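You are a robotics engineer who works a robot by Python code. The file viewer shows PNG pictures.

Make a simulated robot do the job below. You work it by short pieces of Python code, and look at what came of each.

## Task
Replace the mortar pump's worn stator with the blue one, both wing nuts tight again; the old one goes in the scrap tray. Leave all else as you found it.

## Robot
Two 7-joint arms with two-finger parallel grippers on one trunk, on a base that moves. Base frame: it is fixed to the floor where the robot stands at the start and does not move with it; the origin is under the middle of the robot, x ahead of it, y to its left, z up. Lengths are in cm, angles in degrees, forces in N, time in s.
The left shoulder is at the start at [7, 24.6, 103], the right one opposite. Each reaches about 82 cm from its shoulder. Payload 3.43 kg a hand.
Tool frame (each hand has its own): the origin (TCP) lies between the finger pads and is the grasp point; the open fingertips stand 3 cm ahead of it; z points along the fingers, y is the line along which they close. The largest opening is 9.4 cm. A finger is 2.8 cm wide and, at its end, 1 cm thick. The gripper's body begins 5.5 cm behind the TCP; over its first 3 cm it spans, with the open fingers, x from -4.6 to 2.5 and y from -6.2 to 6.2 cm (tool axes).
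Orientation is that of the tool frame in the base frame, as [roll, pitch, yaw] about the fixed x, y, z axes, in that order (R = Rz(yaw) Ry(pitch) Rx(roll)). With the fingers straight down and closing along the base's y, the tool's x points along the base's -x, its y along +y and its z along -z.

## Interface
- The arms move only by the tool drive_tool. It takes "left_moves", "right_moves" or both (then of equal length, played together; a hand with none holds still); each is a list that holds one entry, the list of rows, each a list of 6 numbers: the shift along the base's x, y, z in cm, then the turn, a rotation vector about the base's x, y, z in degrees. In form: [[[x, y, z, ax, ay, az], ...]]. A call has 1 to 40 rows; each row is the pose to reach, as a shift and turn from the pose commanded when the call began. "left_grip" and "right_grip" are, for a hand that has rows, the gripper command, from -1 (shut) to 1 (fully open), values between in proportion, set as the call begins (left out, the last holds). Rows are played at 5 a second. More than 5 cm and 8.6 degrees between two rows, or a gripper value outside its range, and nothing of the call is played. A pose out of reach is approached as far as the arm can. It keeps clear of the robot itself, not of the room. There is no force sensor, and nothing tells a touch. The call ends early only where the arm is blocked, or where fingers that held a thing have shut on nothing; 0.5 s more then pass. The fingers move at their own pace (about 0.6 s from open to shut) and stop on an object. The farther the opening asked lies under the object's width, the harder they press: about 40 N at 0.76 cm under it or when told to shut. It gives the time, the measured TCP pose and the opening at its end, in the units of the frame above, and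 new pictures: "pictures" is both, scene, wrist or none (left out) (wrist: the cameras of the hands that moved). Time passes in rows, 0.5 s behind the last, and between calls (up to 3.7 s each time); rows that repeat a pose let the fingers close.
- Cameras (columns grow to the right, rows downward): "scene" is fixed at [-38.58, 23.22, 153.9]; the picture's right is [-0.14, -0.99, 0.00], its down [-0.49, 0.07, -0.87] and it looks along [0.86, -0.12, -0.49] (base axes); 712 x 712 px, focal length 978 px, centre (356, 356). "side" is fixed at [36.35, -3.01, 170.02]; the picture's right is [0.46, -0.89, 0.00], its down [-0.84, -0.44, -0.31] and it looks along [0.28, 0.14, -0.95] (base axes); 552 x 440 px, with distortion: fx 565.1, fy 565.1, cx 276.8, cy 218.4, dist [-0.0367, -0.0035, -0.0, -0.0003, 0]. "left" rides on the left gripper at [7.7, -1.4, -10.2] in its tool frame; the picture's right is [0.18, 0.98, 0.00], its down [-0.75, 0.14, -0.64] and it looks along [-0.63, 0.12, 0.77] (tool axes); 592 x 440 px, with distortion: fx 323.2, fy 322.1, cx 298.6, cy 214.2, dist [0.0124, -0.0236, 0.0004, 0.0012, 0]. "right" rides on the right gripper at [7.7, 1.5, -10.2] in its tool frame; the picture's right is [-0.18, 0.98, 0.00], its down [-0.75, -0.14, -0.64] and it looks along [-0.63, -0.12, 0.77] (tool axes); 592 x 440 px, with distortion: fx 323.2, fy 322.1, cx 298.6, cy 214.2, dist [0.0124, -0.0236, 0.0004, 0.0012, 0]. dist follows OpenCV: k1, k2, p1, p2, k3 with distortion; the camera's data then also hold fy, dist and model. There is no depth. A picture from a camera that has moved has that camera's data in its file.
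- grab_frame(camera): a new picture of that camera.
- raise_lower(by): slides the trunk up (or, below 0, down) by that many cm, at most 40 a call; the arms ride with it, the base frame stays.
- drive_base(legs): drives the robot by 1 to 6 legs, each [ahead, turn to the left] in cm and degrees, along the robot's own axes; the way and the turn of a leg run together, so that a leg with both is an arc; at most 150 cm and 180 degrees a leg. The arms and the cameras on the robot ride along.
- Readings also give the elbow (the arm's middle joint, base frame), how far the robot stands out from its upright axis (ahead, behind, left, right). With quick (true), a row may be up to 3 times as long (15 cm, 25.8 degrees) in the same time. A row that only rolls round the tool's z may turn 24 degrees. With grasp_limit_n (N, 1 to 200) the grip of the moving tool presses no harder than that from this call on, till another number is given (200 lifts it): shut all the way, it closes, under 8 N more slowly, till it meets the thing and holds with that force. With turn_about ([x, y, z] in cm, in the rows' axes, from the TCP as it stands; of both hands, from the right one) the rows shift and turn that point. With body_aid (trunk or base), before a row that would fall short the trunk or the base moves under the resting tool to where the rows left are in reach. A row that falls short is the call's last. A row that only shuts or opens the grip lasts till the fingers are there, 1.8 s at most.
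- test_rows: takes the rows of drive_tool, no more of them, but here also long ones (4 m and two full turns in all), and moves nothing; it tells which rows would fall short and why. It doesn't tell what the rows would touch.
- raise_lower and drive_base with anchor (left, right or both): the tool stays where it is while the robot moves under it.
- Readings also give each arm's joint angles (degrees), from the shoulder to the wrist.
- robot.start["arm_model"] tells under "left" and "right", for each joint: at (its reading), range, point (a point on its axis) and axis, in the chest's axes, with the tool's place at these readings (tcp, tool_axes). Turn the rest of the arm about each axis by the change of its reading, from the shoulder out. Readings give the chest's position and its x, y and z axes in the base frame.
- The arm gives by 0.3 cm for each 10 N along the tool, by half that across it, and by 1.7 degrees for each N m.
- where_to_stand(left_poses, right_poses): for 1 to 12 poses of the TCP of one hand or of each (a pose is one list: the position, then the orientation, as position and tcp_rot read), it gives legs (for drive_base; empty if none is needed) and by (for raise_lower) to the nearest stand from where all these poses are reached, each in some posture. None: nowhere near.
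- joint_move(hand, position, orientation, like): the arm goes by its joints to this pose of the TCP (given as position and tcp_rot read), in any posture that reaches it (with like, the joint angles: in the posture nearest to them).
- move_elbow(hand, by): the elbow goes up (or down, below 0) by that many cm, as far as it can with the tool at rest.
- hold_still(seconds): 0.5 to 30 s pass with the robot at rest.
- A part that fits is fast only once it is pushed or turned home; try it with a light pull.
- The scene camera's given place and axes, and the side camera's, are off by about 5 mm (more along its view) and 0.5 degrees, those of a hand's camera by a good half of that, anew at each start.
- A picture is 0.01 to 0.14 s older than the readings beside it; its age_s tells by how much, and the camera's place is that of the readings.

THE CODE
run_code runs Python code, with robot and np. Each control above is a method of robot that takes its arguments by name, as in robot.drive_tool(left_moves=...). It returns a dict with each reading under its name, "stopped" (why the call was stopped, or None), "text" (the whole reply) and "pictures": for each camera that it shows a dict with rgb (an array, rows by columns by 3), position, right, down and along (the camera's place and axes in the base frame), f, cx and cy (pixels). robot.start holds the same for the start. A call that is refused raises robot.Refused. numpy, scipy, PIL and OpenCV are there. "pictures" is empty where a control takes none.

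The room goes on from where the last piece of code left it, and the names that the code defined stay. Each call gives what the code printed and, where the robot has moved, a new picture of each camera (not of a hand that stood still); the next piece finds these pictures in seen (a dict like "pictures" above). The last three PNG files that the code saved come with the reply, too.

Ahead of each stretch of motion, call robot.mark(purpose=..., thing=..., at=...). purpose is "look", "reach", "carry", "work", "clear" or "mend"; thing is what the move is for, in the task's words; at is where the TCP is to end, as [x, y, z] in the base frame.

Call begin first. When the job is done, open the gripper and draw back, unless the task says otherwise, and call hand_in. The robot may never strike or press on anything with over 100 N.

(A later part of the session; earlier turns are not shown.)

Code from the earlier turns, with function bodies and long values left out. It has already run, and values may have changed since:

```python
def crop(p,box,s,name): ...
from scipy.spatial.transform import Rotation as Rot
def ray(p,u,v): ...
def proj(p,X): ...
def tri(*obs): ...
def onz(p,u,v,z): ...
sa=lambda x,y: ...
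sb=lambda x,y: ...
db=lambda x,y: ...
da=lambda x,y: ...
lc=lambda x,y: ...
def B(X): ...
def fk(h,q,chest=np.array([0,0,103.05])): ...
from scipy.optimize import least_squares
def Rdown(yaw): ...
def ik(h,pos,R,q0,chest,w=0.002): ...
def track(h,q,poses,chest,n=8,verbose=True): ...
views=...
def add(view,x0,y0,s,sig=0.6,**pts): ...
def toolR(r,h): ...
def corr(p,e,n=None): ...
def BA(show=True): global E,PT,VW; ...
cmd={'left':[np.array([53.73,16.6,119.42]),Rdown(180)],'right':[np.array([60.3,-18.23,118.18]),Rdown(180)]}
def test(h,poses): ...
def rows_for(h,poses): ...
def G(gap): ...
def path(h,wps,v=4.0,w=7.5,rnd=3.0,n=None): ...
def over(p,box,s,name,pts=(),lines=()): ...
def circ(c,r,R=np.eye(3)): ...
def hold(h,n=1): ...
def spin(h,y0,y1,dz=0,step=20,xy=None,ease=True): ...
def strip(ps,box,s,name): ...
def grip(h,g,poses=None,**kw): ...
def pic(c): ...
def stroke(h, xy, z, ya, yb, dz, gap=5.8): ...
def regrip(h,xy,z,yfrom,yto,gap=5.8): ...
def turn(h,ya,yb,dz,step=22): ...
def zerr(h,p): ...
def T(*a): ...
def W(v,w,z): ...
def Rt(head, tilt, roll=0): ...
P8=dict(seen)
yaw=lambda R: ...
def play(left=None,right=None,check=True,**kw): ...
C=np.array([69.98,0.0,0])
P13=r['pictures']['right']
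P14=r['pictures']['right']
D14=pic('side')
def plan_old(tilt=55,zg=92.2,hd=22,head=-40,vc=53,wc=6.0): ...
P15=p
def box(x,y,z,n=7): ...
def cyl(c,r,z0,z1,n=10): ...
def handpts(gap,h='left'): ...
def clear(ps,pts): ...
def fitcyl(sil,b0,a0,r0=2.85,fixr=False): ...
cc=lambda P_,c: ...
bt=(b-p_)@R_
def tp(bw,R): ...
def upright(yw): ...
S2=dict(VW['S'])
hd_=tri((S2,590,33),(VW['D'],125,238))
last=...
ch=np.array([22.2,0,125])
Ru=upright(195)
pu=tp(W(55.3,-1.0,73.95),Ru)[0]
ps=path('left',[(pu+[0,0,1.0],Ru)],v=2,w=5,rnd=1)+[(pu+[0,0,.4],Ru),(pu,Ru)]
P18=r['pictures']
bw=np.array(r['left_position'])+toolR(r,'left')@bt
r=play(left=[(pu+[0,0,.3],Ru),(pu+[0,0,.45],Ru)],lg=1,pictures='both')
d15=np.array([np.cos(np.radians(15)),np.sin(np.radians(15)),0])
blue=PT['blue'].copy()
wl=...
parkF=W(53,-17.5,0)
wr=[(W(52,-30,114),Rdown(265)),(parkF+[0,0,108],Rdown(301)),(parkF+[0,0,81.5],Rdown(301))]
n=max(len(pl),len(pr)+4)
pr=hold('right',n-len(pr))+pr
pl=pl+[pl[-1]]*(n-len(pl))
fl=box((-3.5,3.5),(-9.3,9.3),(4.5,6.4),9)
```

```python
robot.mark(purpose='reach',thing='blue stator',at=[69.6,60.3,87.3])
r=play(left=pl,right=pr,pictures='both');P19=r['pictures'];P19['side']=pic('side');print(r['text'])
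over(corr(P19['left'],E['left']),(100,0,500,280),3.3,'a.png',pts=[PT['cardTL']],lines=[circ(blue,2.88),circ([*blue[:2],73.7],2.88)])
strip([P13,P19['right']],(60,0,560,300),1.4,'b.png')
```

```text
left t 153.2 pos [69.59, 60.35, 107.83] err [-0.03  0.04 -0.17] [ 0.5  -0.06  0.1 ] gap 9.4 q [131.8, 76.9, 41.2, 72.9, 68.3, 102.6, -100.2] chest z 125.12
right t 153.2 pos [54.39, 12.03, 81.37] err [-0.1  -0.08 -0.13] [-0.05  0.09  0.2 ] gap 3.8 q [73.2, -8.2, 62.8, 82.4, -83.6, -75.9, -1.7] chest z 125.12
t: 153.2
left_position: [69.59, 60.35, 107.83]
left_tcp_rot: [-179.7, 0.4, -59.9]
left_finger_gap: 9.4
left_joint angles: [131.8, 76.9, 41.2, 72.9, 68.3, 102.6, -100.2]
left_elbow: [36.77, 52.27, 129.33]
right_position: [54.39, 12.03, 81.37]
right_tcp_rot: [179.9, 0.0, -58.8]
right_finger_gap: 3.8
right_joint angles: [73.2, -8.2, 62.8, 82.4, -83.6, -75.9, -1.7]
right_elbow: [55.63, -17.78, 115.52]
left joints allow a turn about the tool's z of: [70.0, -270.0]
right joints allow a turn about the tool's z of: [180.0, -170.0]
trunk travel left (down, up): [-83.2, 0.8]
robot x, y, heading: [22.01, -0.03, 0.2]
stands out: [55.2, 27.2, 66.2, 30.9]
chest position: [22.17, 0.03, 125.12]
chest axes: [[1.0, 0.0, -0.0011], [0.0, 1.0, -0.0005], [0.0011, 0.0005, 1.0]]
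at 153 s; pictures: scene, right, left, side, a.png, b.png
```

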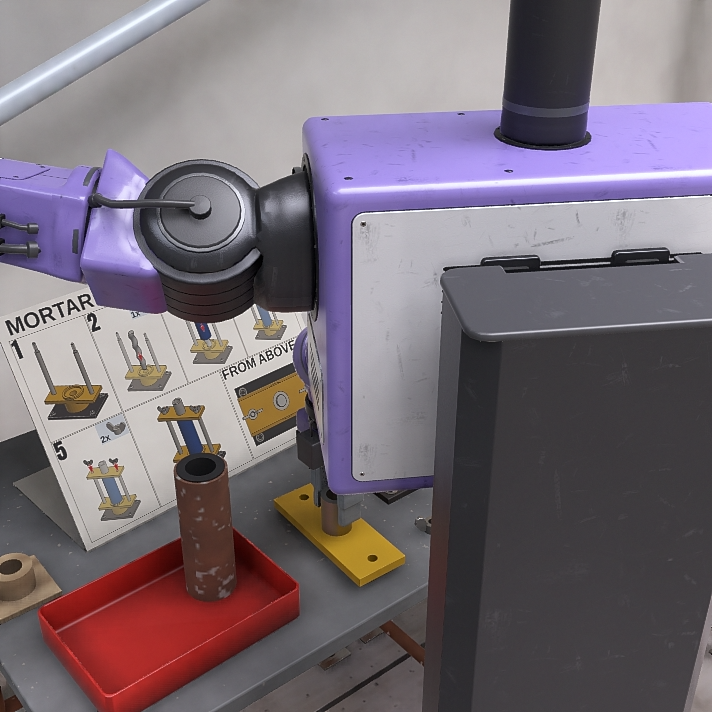

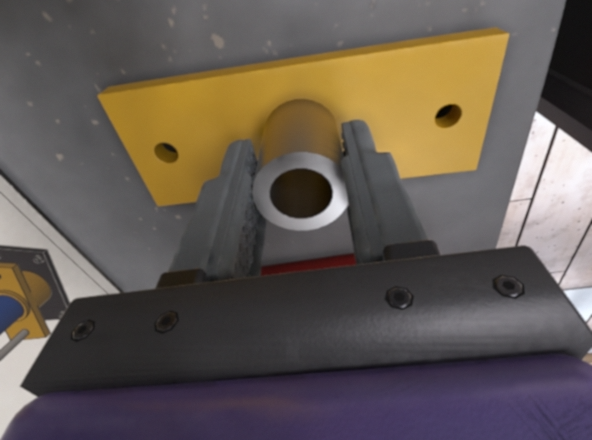

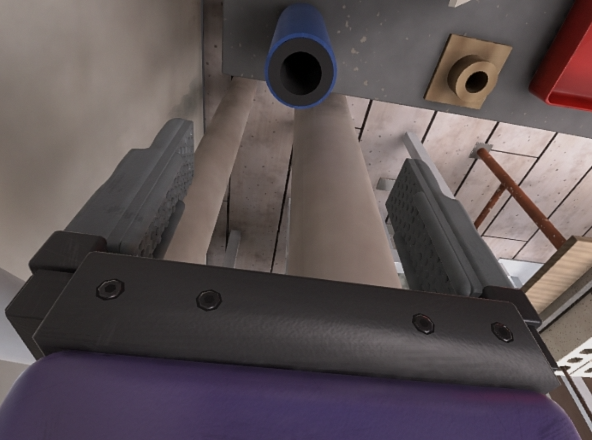

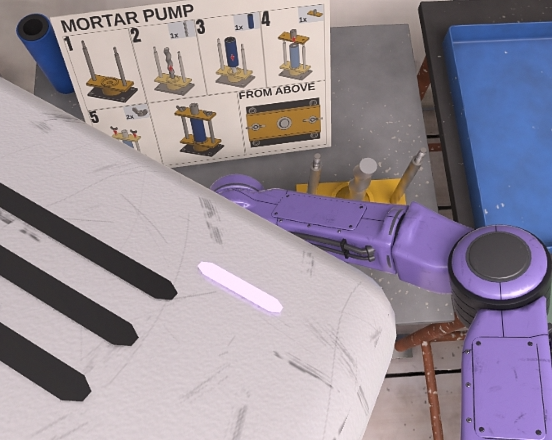

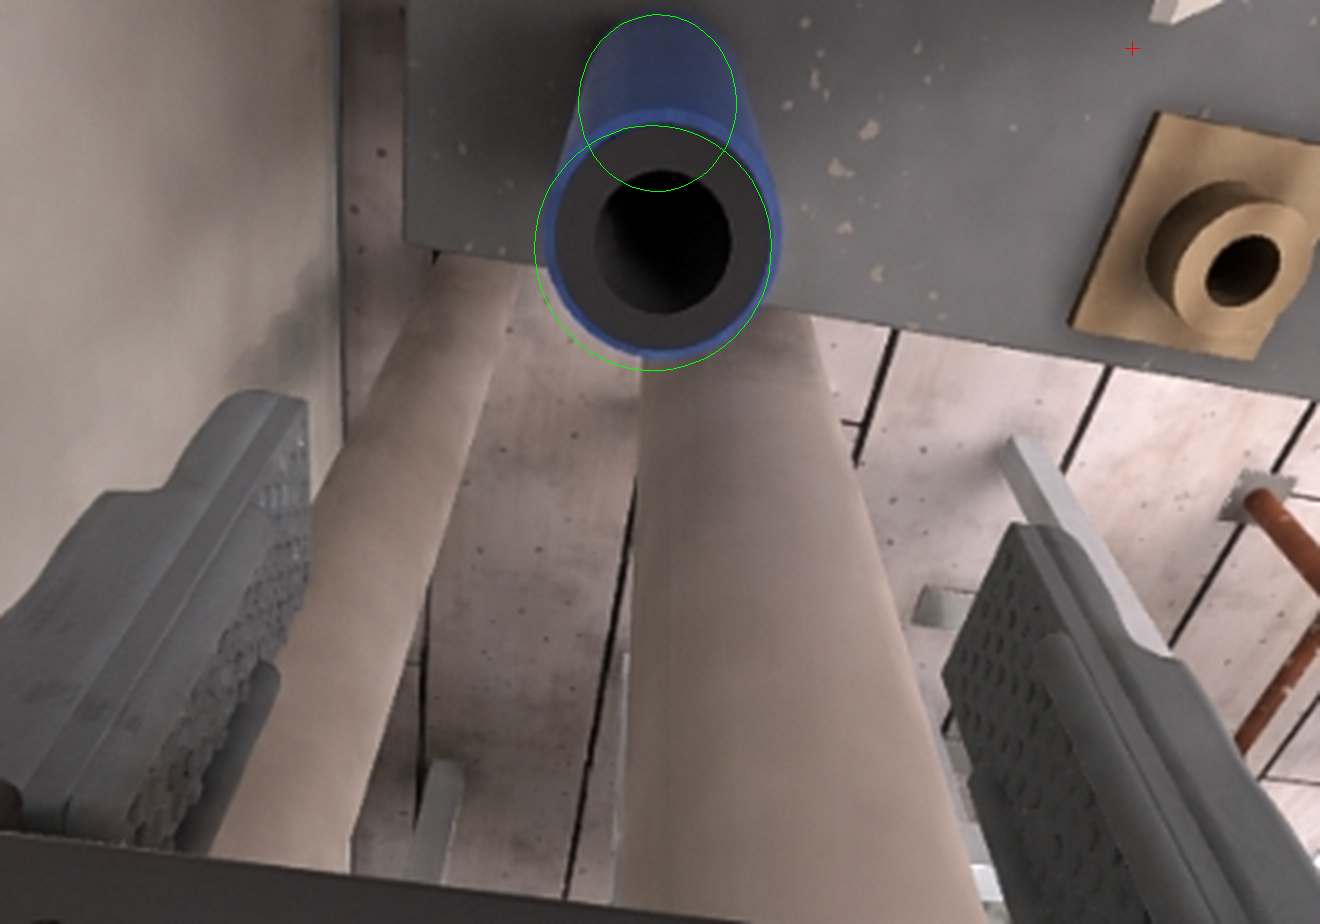

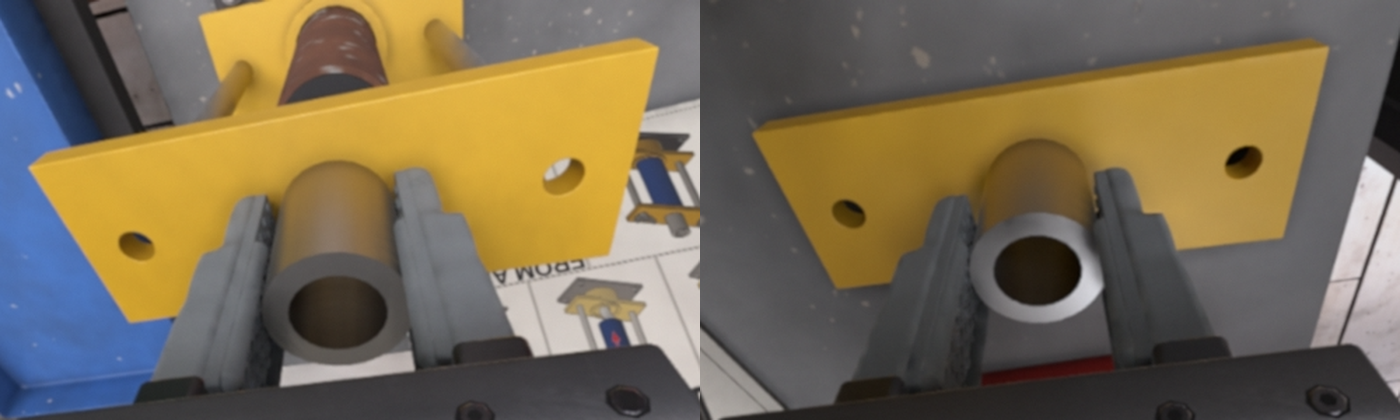

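```python
def fit_flange(p,px,x0):
    M={'c1':(3.43,-9.25,0),'c2':(3.43,9.25,0),'c3':(-3.43,9.25,0),'c4':(-3.43,-9.25,0),'h1':(0,-7.15,0),'h2':(0,7.15,0),'t':(0,0,-5.15)}
    def f(x):
        R=Rot.from_rotvec(np.radians(x[3:])).as_matrix()@x0[1]
        return (proj(p,np.array([M[k] for k in px])@R.T+x[:3])-np.array(list(px.values()))).ravel()
    r=least_squares(f,[*x0[0],0,0,0]);return r.x.round(2),np.abs(r.fun).max().round(1)
g=lambda x,y,o=0:(60+(x-o)/1.4,y/1.4)
print(fit_flange(corr(P13,E['right']),dict(c1=g(30,167),c2=g(658,48),c3=g(609,254),c4=g(130,323),h1=g(136,245),h2=g(564,176),t=g(338,312)),(C+[0,0,104],Rdown(211))))
ff=fit_flange(cc(P19,'right'),dict(c1=g(753,133,700),c2=g(1329,46,700),c3=g(1283,237,700),c4=g(837,288,700),h1=g(849,213,700),h2=g(1243,162,700),t=g(1038,270,700)),(parkF+[0,0,76],Rdown(301)));print(ff,parkF)
views['L19']=('left',P19['left']);add('L19',100,0,3.3,blue=(663,242),holder=(1243,270),hFR=(1160,116))
views['L15']=('left',P15);add('L15',0,0,2.3,cardTR=(768,449),rodL=(1027,480))
BA(False);print(E['left'].round(2),PT['blue'].round(2),PT['cardTL'].round(2),PT['cardTR'].round(2))
crop(P8['left'],(380,0,592,340),3.3,'a.png');crop(P19['left'],(140,50,460,300),4,'b.png')
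```

```text
(array([ 6.9880e+01, -2.0000e-02,  1.0402e+02,  4.5000e-01, -9.5000e-01,
       -1.8000e-01]), np.float64(2.7))
(array([54.37, 12.07, 76.  ,  0.75,  0.28, -2.62]), np.float64(1.8)) [54.48562467 12.10647364  0.        ]
[ 0.1  -0.34 -0.01 -0.03 -0.12  0.02] [69.64 59.95 90.98] [ 68.15  51.11 100.45] [ 92.48  17.   100.45]
at 153 s; pictures: a.png, b.png
```

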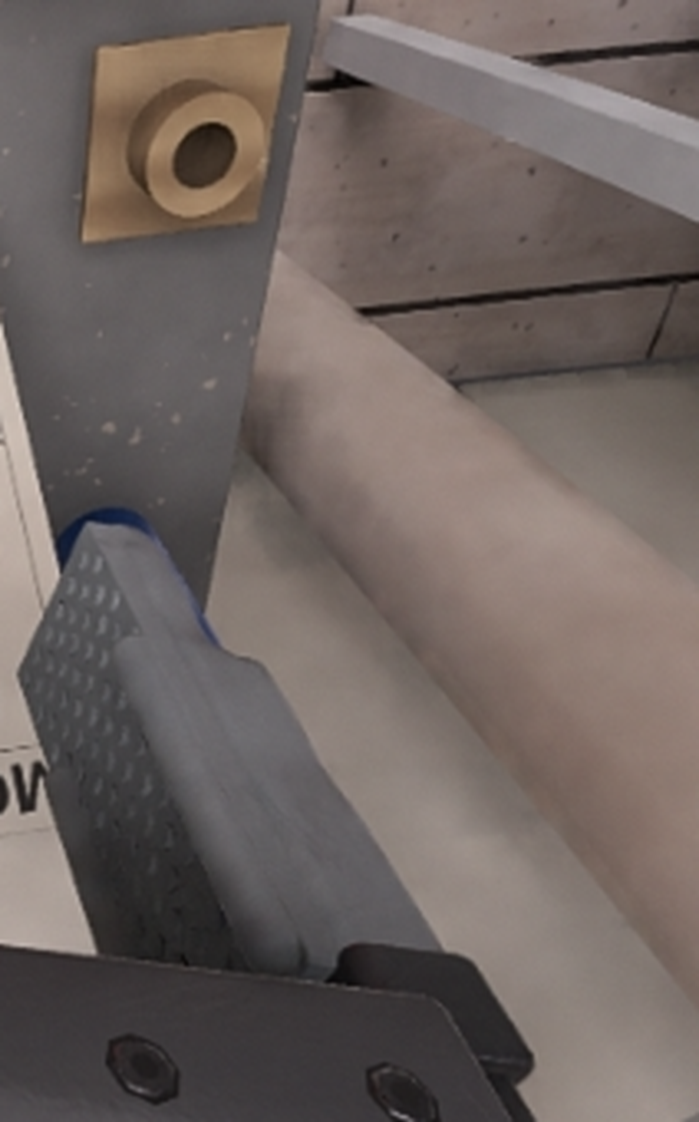

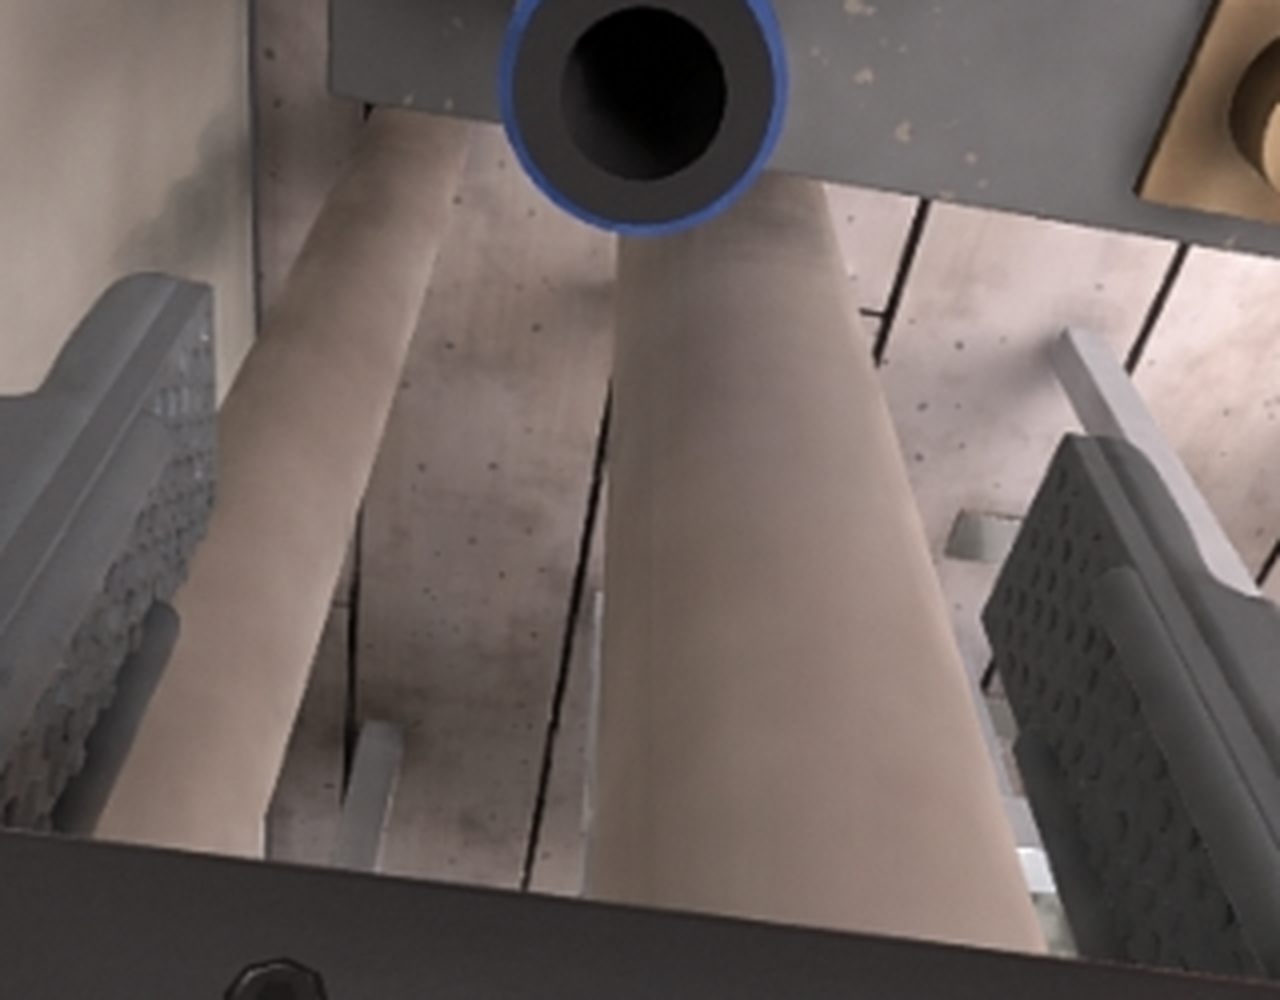

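```python
rs=[ray(cc(P8,'left'),380+x/3.3,y/3.3) for x,y in ((350,310),(690,570),(270,480),(690,985))]+[ray(cc(P19,'left'),140+x/4,50+y/4) for x,y in((617,260),(597,880),(830,200),(1040,930))]
r_=least_squares(lambda x:[abs(d[0]*(x[1]-o[1])-d[1]*(x[0]-o[0]))/np.hypot(*d[:2])-x[2] for o,d in rs],[58,80,6]);print('column',r_.x,B([*r_.x[:2],0]),r_.fun.round(1))
blue=PT['blue'].copy()
assert np.linalg.norm(r_.x[:2]-blue[:2])-r_.x[2]>10
robot.mark(purpose='mend',thing='top flange of the mortar pump',at=(parkF+[0,0,80.3]).round(1).tolist())
r=play(right=[(parkF+[0,0,z],Rdown(301)) for z in (80.9,80.5,80.3)])
r=grip('right',G(5.6),pictures='wrist');P20=r['pictures']['right']
cmd['left'][0]=cmd['left'][0]+[0,0,-.05];cmd['left'][1]=Rot.from_euler('x',.25,degrees=True).as_matrix()@cmd['left'][1]
robot.mark(purpose='reach',thing='blue stator',at=[69.6,60,87.5])
r=play(left=path('left',[([*blue[:2],96.5],Rdown(308))],v=3.5,rnd=2),lg=G(8),pictures='wrist');P21=r['pictures']['left']
over(corr(P21,E['left']),(100,0,500,280),3.3,'a.png',pts=[PT['cardTL']],lines=[circ(blue,2.88),circ([*blue[:2],73.8],2.88)])
crop(pic('side'),(0,0,160,130),6,'b.png')
print(clear([(np.array([*blue[:2],z]),Rdown(308)) for z in (96,92,90,87.3)],handpts(8)))
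```

```text
column [58.17223225 68.00326775  4.4209834 ] [84.8 28.6  0. ] [-0.3  0.2  0.1 -0.3  0.1 -0.   0.1  0. ]
Traceback (most recent call last):
  File "code54", line 5, in <module>
    assert np.linalg.norm(r_.x[:2]-blue[:2])-r_.x[2]>10
           ^^^^^^^^^^^^^^^^^^^^^^^^^^^^^^^^^^^^^^^^^^^^
AssertionError
at 153 s; pictures: none, as the robot has not moved
```

```python
rs+=[ray(VW['L0'],x/2.2,y/2.2) for x,y in((1130,372),(1300,535),(1118,528),(1300,755))]
r_=least_squares(lambda x:[abs(d[0]*(x[1]-o[1])-d[1]*(x[0]-o[0]))/np.hypot(*d[:2])-x[2] for o,d in rs],[58,70,5]);print('column',r_.x,r_.fun.round(1));col=r_.x
def colgap(q):
    pp=fk('left',q,ch)[2];seg=np.r_[np.linspace(pp[3],pp[4],10),np.linspace(pp[4],pp[5],30)]
    return (np.linalg.norm(seg[:,:2]-col[:2],axis=1).min()-col[2]).round(1)
q0=last['left_joint angles'];print('now',colgap(q0))
for z in (118,108,97,87.5):
    o=[]
    for j3 in (0,20,30,40,50,60,80):
        def f(q):
            p,Rq,_=fk('left',q,ch);return np.r_[p-[*blue[:2],z],np.degrees(Rot.from_matrix(Rq@Rdown(305).T).as_rotvec()),q[2]-j3]
        q=least_squares(f,q0).x;o.append((j3,float(colgap(q)),fk('left',q,ch)[2][3].round(0).tolist()))
    print(z,o)
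```

```text
column [57.85986547 68.44131697  4.51728546] [-0.7 -0.3  0.5  0.1  0.  -0.1  0.2  0.2 -0.1  0.9  0.4 -1. ]
now 5.5
118 [(0, 7.1, [38.0, 48.0, 140.0]), (20, 6.2, [37.0, 51.0, 135.0]), (30, 6.0, [37.0, 51.0, 134.0]), (40, 5.8, [37.0, 52.0, 132.0]), (50, 5.8, [38.0, 52.0, 131.0]), (60, 5.7, [38.0, 52.0, 130.0]), (80, 5.7, [38.0, 52.0, 128.0])]
108 [(0, 6.8, [39.0, 49.0, 137.0]), (20, 5.9, [38.0, 52.0, 132.0]), (30, 5.7, [37.0, 52.0, 130.0]), (40, 5.6, [37.0, 52.0, 129.0]), (50, 5.5, [37.0, 53.0, 128.0]), (60, 5.5, [37.0, 53.0, 127.0]), (80, 5.4, [37.0, 53.0, 126.0])]
97 [(0, 7.5, [44.0, 48.0, 134.0]), (20, 6.3, [40.0, 51.0, 130.0]), (30, 6.0, [40.0, 52.0, 128.0]), (40, 5.8, [39.0, 52.0, 127.0]), (50, 5.7, [39.0, 52.0, 126.0]), (60, 5.6, [38.0, 52.0, 125.0]), (80, 5.6, [38.0, 52.0, 124.0])]
87.5 [(0, 8.8, [49.0, 46.0, 129.0]), (20, 7.5, [45.0, 49.0, 127.0]), (30, 7.0, [44.0, 50.0, 126.0]), (40, 6.7, [43.0, 50.0, 125.0]), (50, 6.5, [42.0, 51.0, 124.0]), (60, 6.3, [42.0, 51.0, 123.0]), (80, 6.1, [41.0, 51.0, 121.0])]
at 153 s; pictures: none, as the robot has not moved
```

```python
robot.mark(purpose='mend',thing='top flange of the mortar pump',at=(parkF+[0,0,80.3]).round(1).tolist())
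r=play(right=[(parkF+[0,0,z],Rdown(301)) for z in (80.9,80.5,80.3)])
r=grip('right',G(5.6),pictures='wrist');P20=r['pictures']['right']
cmd['left'][0]=cmd['left'][0]+[0,0,-.05];cmd['left'][1]=Rot.from_euler('x',.25,degrees=True).as_matrix()@cmd['left'][1]
robot.mark(purpose='reach',thing='blue stator',at=[69.6,60,87.5])
r=play(left=path('left',[([*blue[:2],96.5],Rdown(308))],v=3.5,rnd=2),lg=G(8),pictures='wrist');P21=r['pictures']['left']
over(corr(P21,E['left']),(100,0,500,280),3.3,'a.png',pts=[PT['cardTL']],lines=[circ(blue,2.88),circ([*blue[:2],73.8],2.88)])
crop(pic('side'),(0,0,160,130),6,'b.png')
print(clear([(np.array([*blue[:2],z]),Rdown(308)) for z in (96,92,90,87.3)],handpts(8)))
```

```text
right t 154.0 pos [54.44, 11.95, 80.5] err [-0.05 -0.16  0.2 ] [-0.05  0.09  0.2 ] gap 3.8 q [72.3, -8.8, 62.0, 80.9, -84.2, -74.8, -2.6] chest z 125.18
right t 155.1 pos [54.24, 12.02, 80.27] err [-0.25 -0.09 -0.03] [-0.14  0.03  0.2 ] gap 5.59 q [72.1, -8.9, 61.6, 80.6, -84.4, -74.4, -2.7] chest z 125.16
left t 157.1 pos [69.46, 59.88, 96.65] err [-0.18 -0.07  0.15] [ 0.14 -0.02 -0.1 ] gap 7.99 q [113.6, 74.0, 41.8, 70.3, 82.1, 81.1, -84.6] chest z 125.16
[[46.5 28.9  3.7 93.2 63.1]
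 [46.3 27.   3.1 89.2 63.1]
 [46.3 26.2  3.1 87.2 63.1]
 [46.3 25.4  3.5 84.5 63.1]]
at 157 s; pictures: scene, right, left, side, a.png, b.png
```

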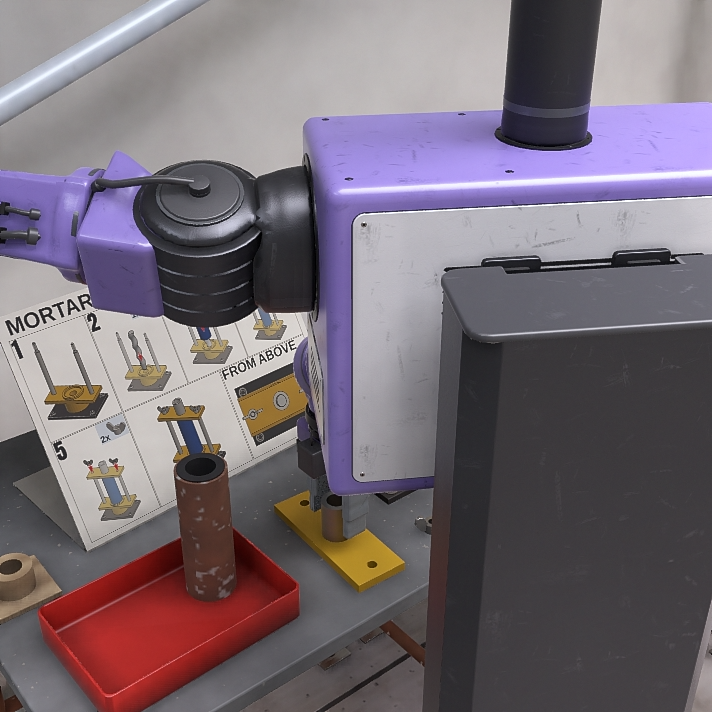

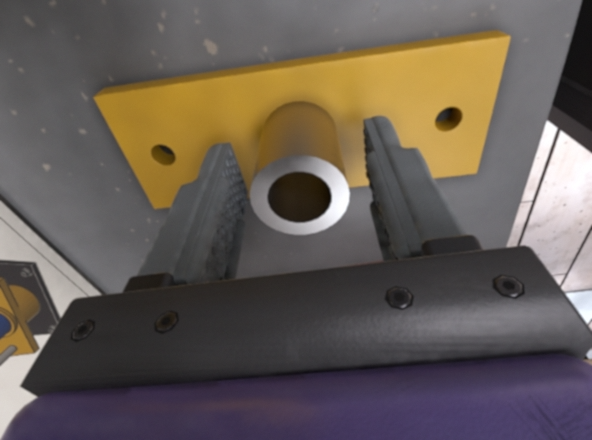

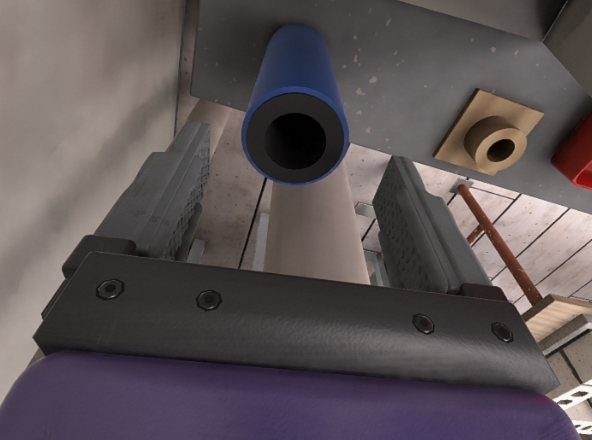

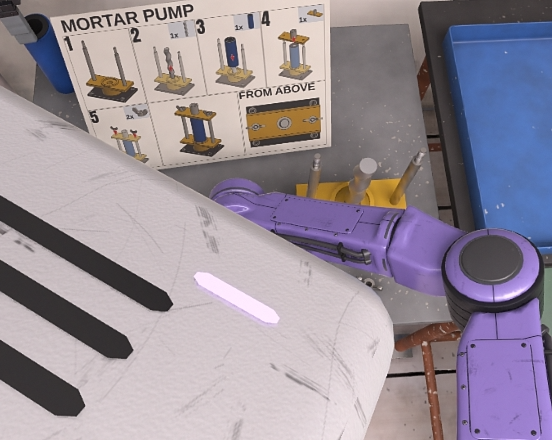

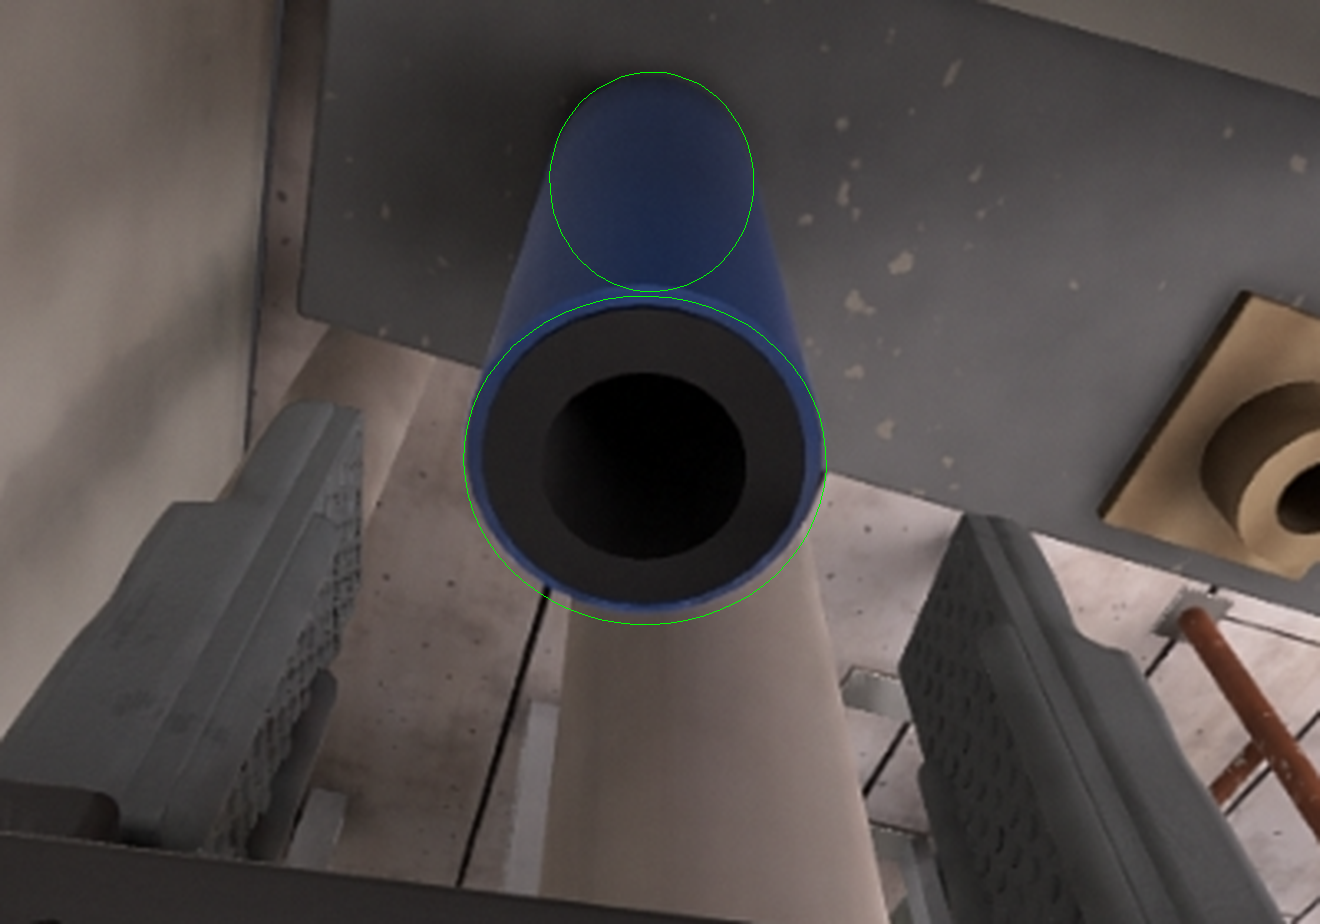

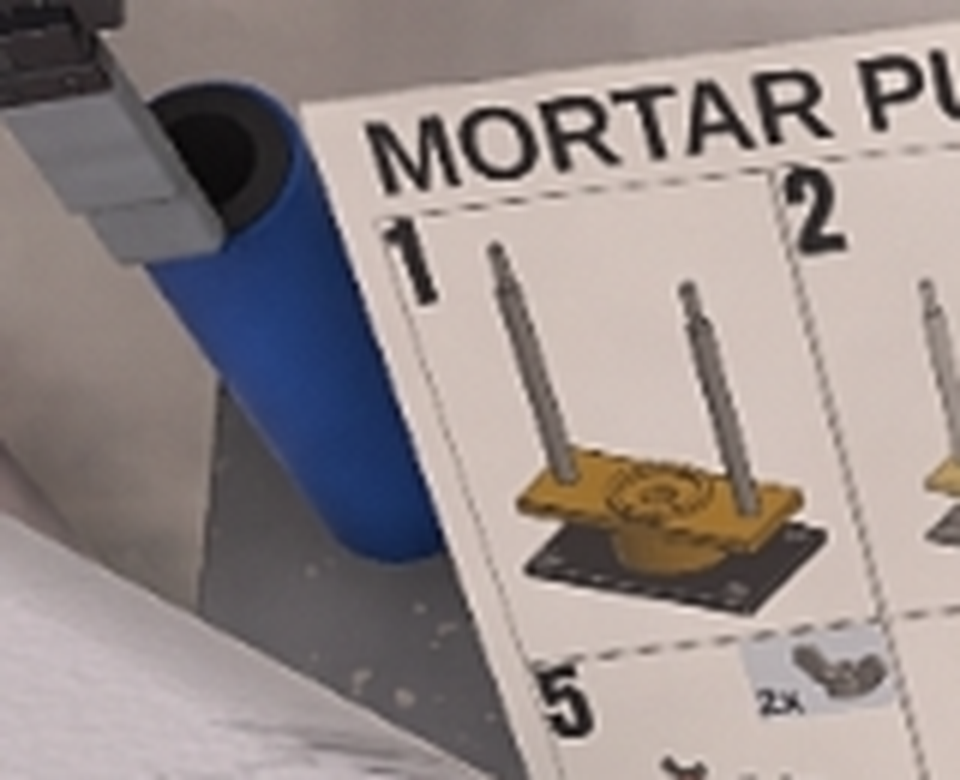

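```python
def camtcp(p,h):
    s=-1 if h=='left' else 1
    Mt=np.array([[-.1844*s,.9828,0],[-.7529,-.1413*s,-.6428],[-.6318,-.1185*s,.7660]]).T
    R=np.array([p['right'],p['down'],p['along']]).T@Mt.T
    return p['position']-R@[7.70,1.45*s,-10.18],R
tc,Rc=camtcp(P21,'left');pc=corr(P21,E['left'])
pts=np.array([onz(pc,100+x/3.3,y/3.3,90.85) for x,y in ((543,466),(746,466),(645,372),(645,560))]);cen=(pts[2]+pts[3])/2
print(tc.round(2),cen,'offset',(cen-tc).round(2),'bore',np.linalg.norm(pts[0]-pts[1]),np.linalg.norm(pts[2]-pts[3]))
bxy=cmd['left'][0][:2]+(cen-tc)[:2];assert np.linalg.norm((cen-tc)[:2])<.5
r=play(left=path('left',[([*bxy,87.4],Rdown(308))],v=3,rnd=1.5),pictures='wrist');pa=r['pictures']['left']
r=grip('left',-1,pictures='wrist');P22=r['pictures']['left'];r22=r
strip([pa,P22],(100,30,500,310),1.7,'a.png')
```

```text
[69.61 59.82 96.43] [69.675 59.92  90.85 ] offset [ 0.06  0.1  -5.58] bore 3.2512305362739173 3.3210389940499025
left t 158.6 pos [69.83, 60.06, 87.54] err [0.13 0.01 0.14] [ 0.2 -0.1 -0.2] gap 7.99 q [94.3, 66.0, 44.9, 60.2, 97.1, 65.8, -84.4] chest z 125.16
left t 159.6 pos [69.58, 59.99, 87.38] err [-0.12 -0.06 -0.02] [ 0. -0.  0.] gap 5.82 q [94.3, 66.2, 44.8, 60.3, 97.1, 65.8, -84.2] chest z 125.16
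at 160 s; pictures: scene, left, side, a.png
```

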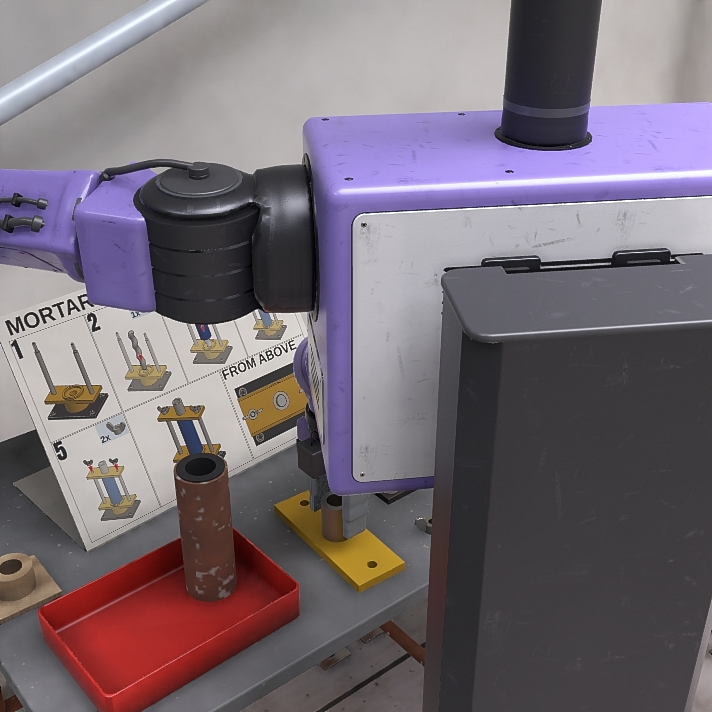

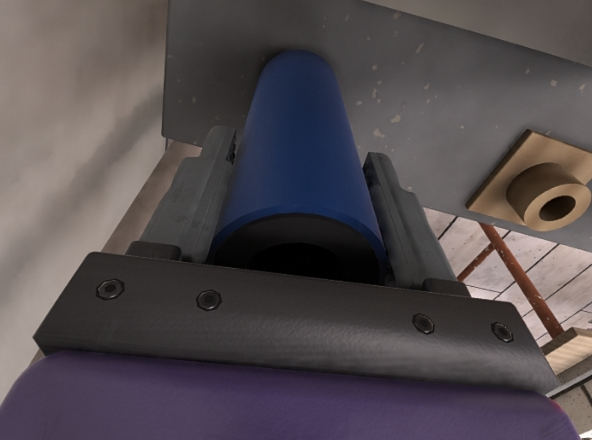

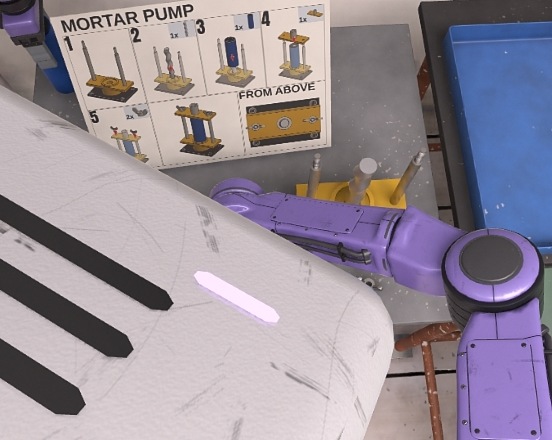

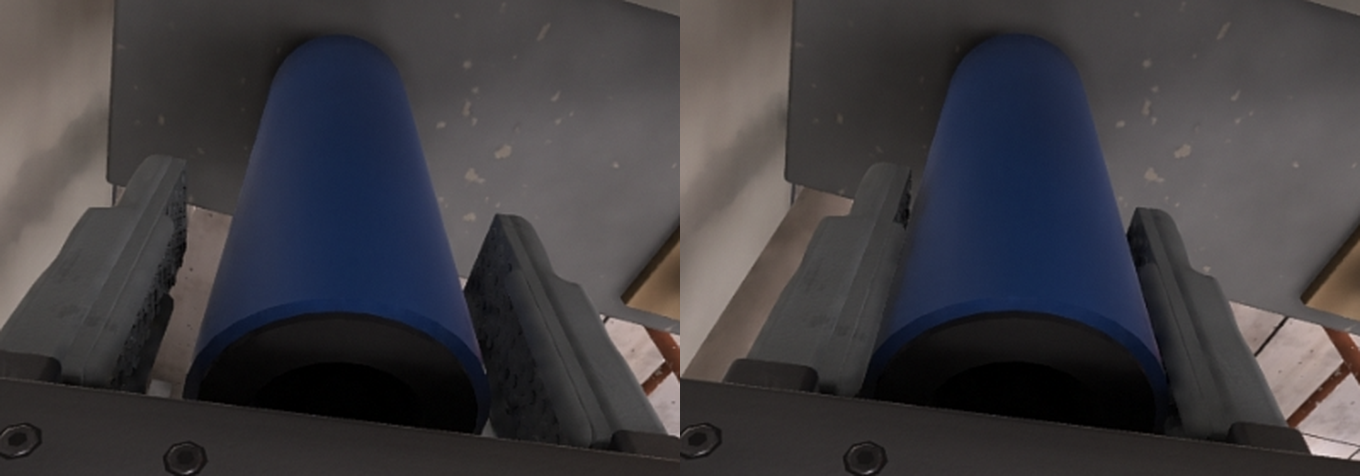

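```python
print('rotor top',tri((corr(D14,E['side']),290+548/7,120+320/7),(corr(P14,E['right']),440+443/4,523/4)))
stb=cyl((0,0),2.9,-3.4,14.2,14)
wp=[(np.array([*bxy,93]),Rdown(308)),(W(78,15,106),Rdown(305)),(W(68,0,116),Rdown(295)),(C+[0,0,117],Rdown(270)),(C+[0,0,112],Rdown(270))]
ps=path('left',wp,v=3.6,rnd=2.5);c=clear(ps,np.r_[stb,handpts(5.8)]);print(len(ps),c[:,0].min(),c[:,2].min())
q=last['left_joint angles'];cg=[]
for p_,R_ in ps[:12]: q,_=ik('left',p_,R_,q,ch);cg.append(float(colgap(q)))
print(cg)
assert c[:,0].min()>1.5 and c[:,2].min()>1.8 and min(cg)>5.2
robot.mark(purpose='carry',thing='blue stator',at=[70,0,93.3])
r=play(left=ps,pictures='both');P23=r['pictures'];P23['side']=pic('side');r23=r
strip([P22,P23['left']],(100,0,500,310),1.7,'a.png')
over(cc(P23,'side'),(290,60,460,230),6,'b.png',lines=[circ(C+[0,0,z],2.88) for z in (98.3,106)])
```

```text
rotor top (array([70.08, -0.32, 96.03]), [0.04, 0.04])
26 2.4 2.9
[6.4, 6.1, 6.1, 6.6, 7.6, 8.8, 10.2, 12.3, 14.8, 17.0, 18.8, 20.0]
left t 166.2 pos [69.94, -0.05, 112.04] err [-0.04 -0.05  0.04] [ 0.2 -0.1  0.3] gap 5.77 q [110.9, 16.9, 76.1, 90.9, 79.3, 99.4, -50.1] chest z 124.88
at 166 s; pictures: scene, left, side, a.png, b.png
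```

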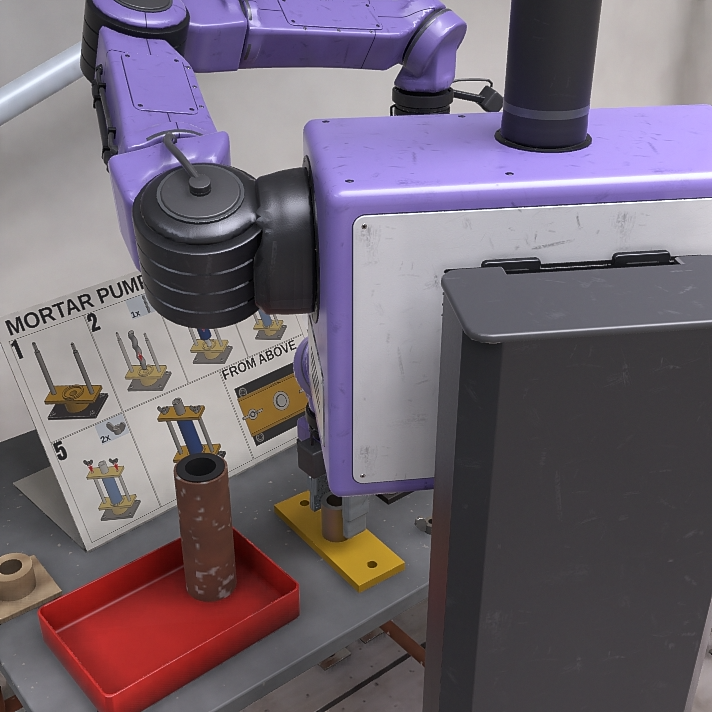

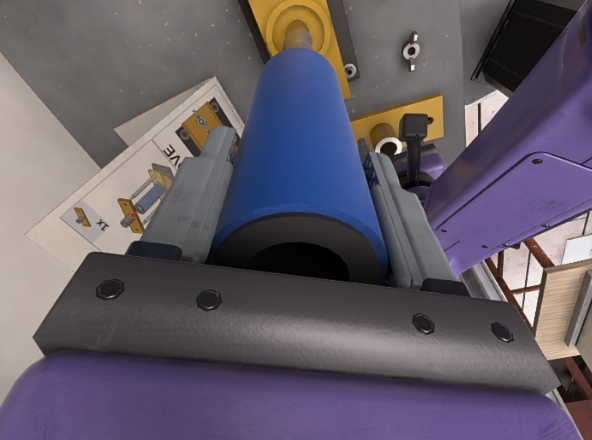

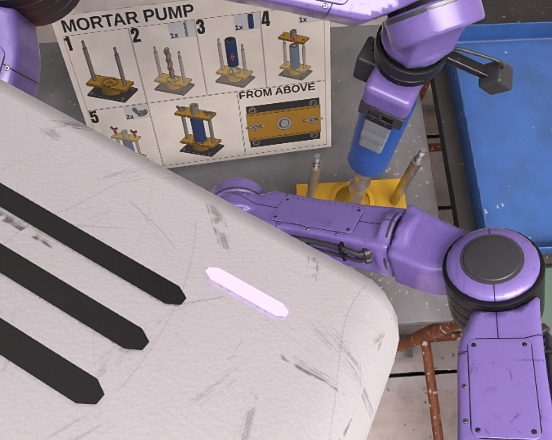

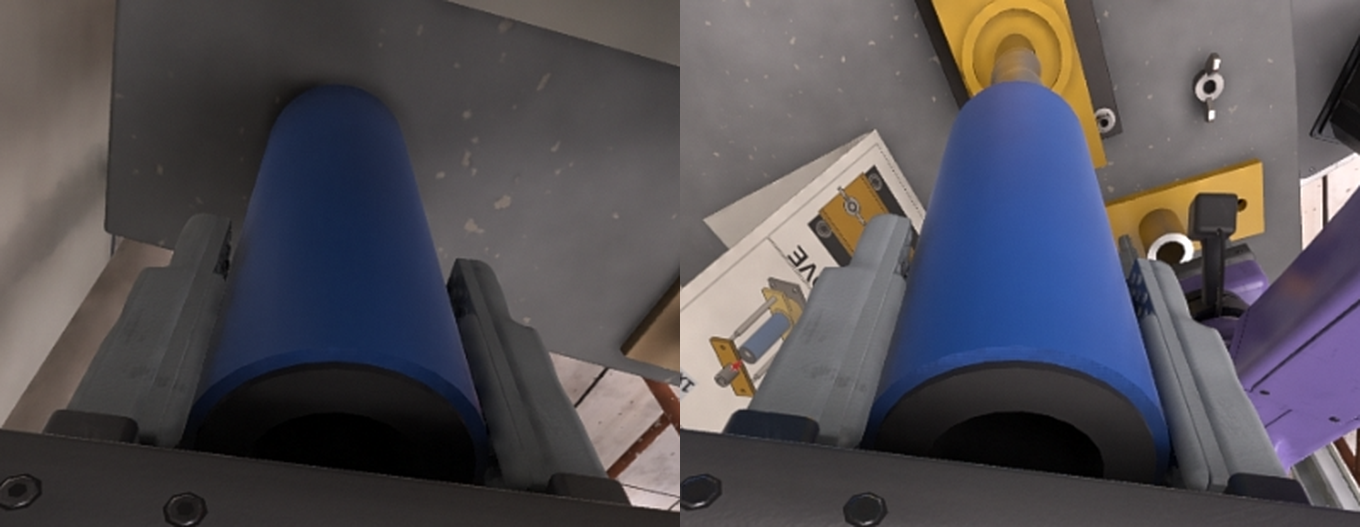

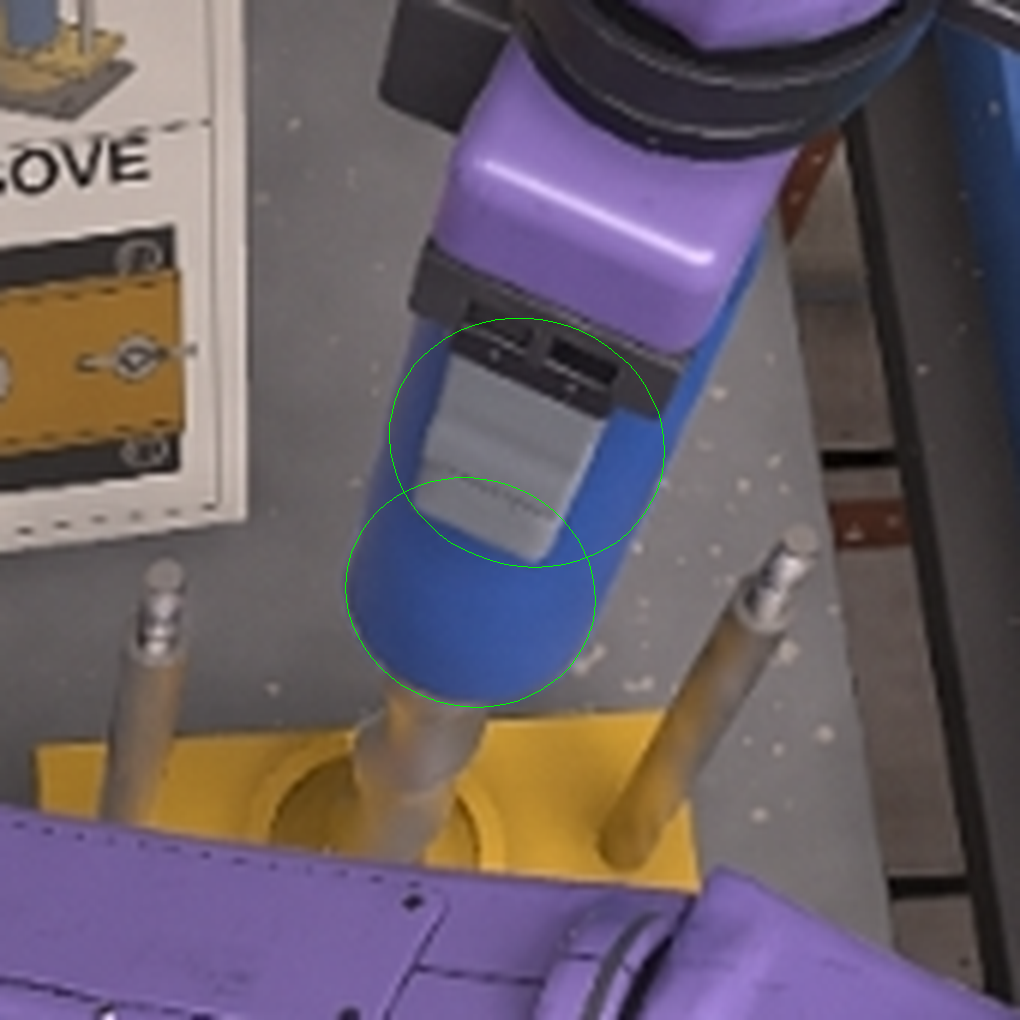

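```python
Rb=Rdown(270);off=np.array([.08,-.2,0])
ps=[(C+off*k+[0,0,b_+13.75],Rb) for b_,k in ((97.3,.7),(96.4,1),(95.6,.7),(94.6,.2),(93.3,0),(92,0))]
r=play(left=ps,pictures='wrist');pa=r['pictures']['left']
if abs(r['left_position'][2]-cmd['left'][0][2])<.3:
    sh=np.abs(pa['rgb'][200:250,270:330].astype(float)/pa['rgb'][150:250,270:330].mean()-P23['left']['rgb'][200:250,270:330]/P23['left']['rgb'][150:250,270:330].mean()).mean();print(sh)
strip([P23['left'],pa],(100,0,500,310),1.7,'a.png')
over(corr(pic('side'),E['side']),(290,60,460,230),5,'b.png',lines=[circ(C+[0,0,z],2.88) for z in (92,)])
```

```text
left t 167.9 pos [69.96, -0.08, 105.81] err [-0.02 -0.08  0.06] [ 0.2 -0.1  0.3] gap 5.77 q [104.7, 16.6, 73.3, 92.0, 76.2, 92.8, -45.7] chest z 124.88
0.018892852792638973
at 168 s; pictures: scene, left, side, a.png, b.png
```

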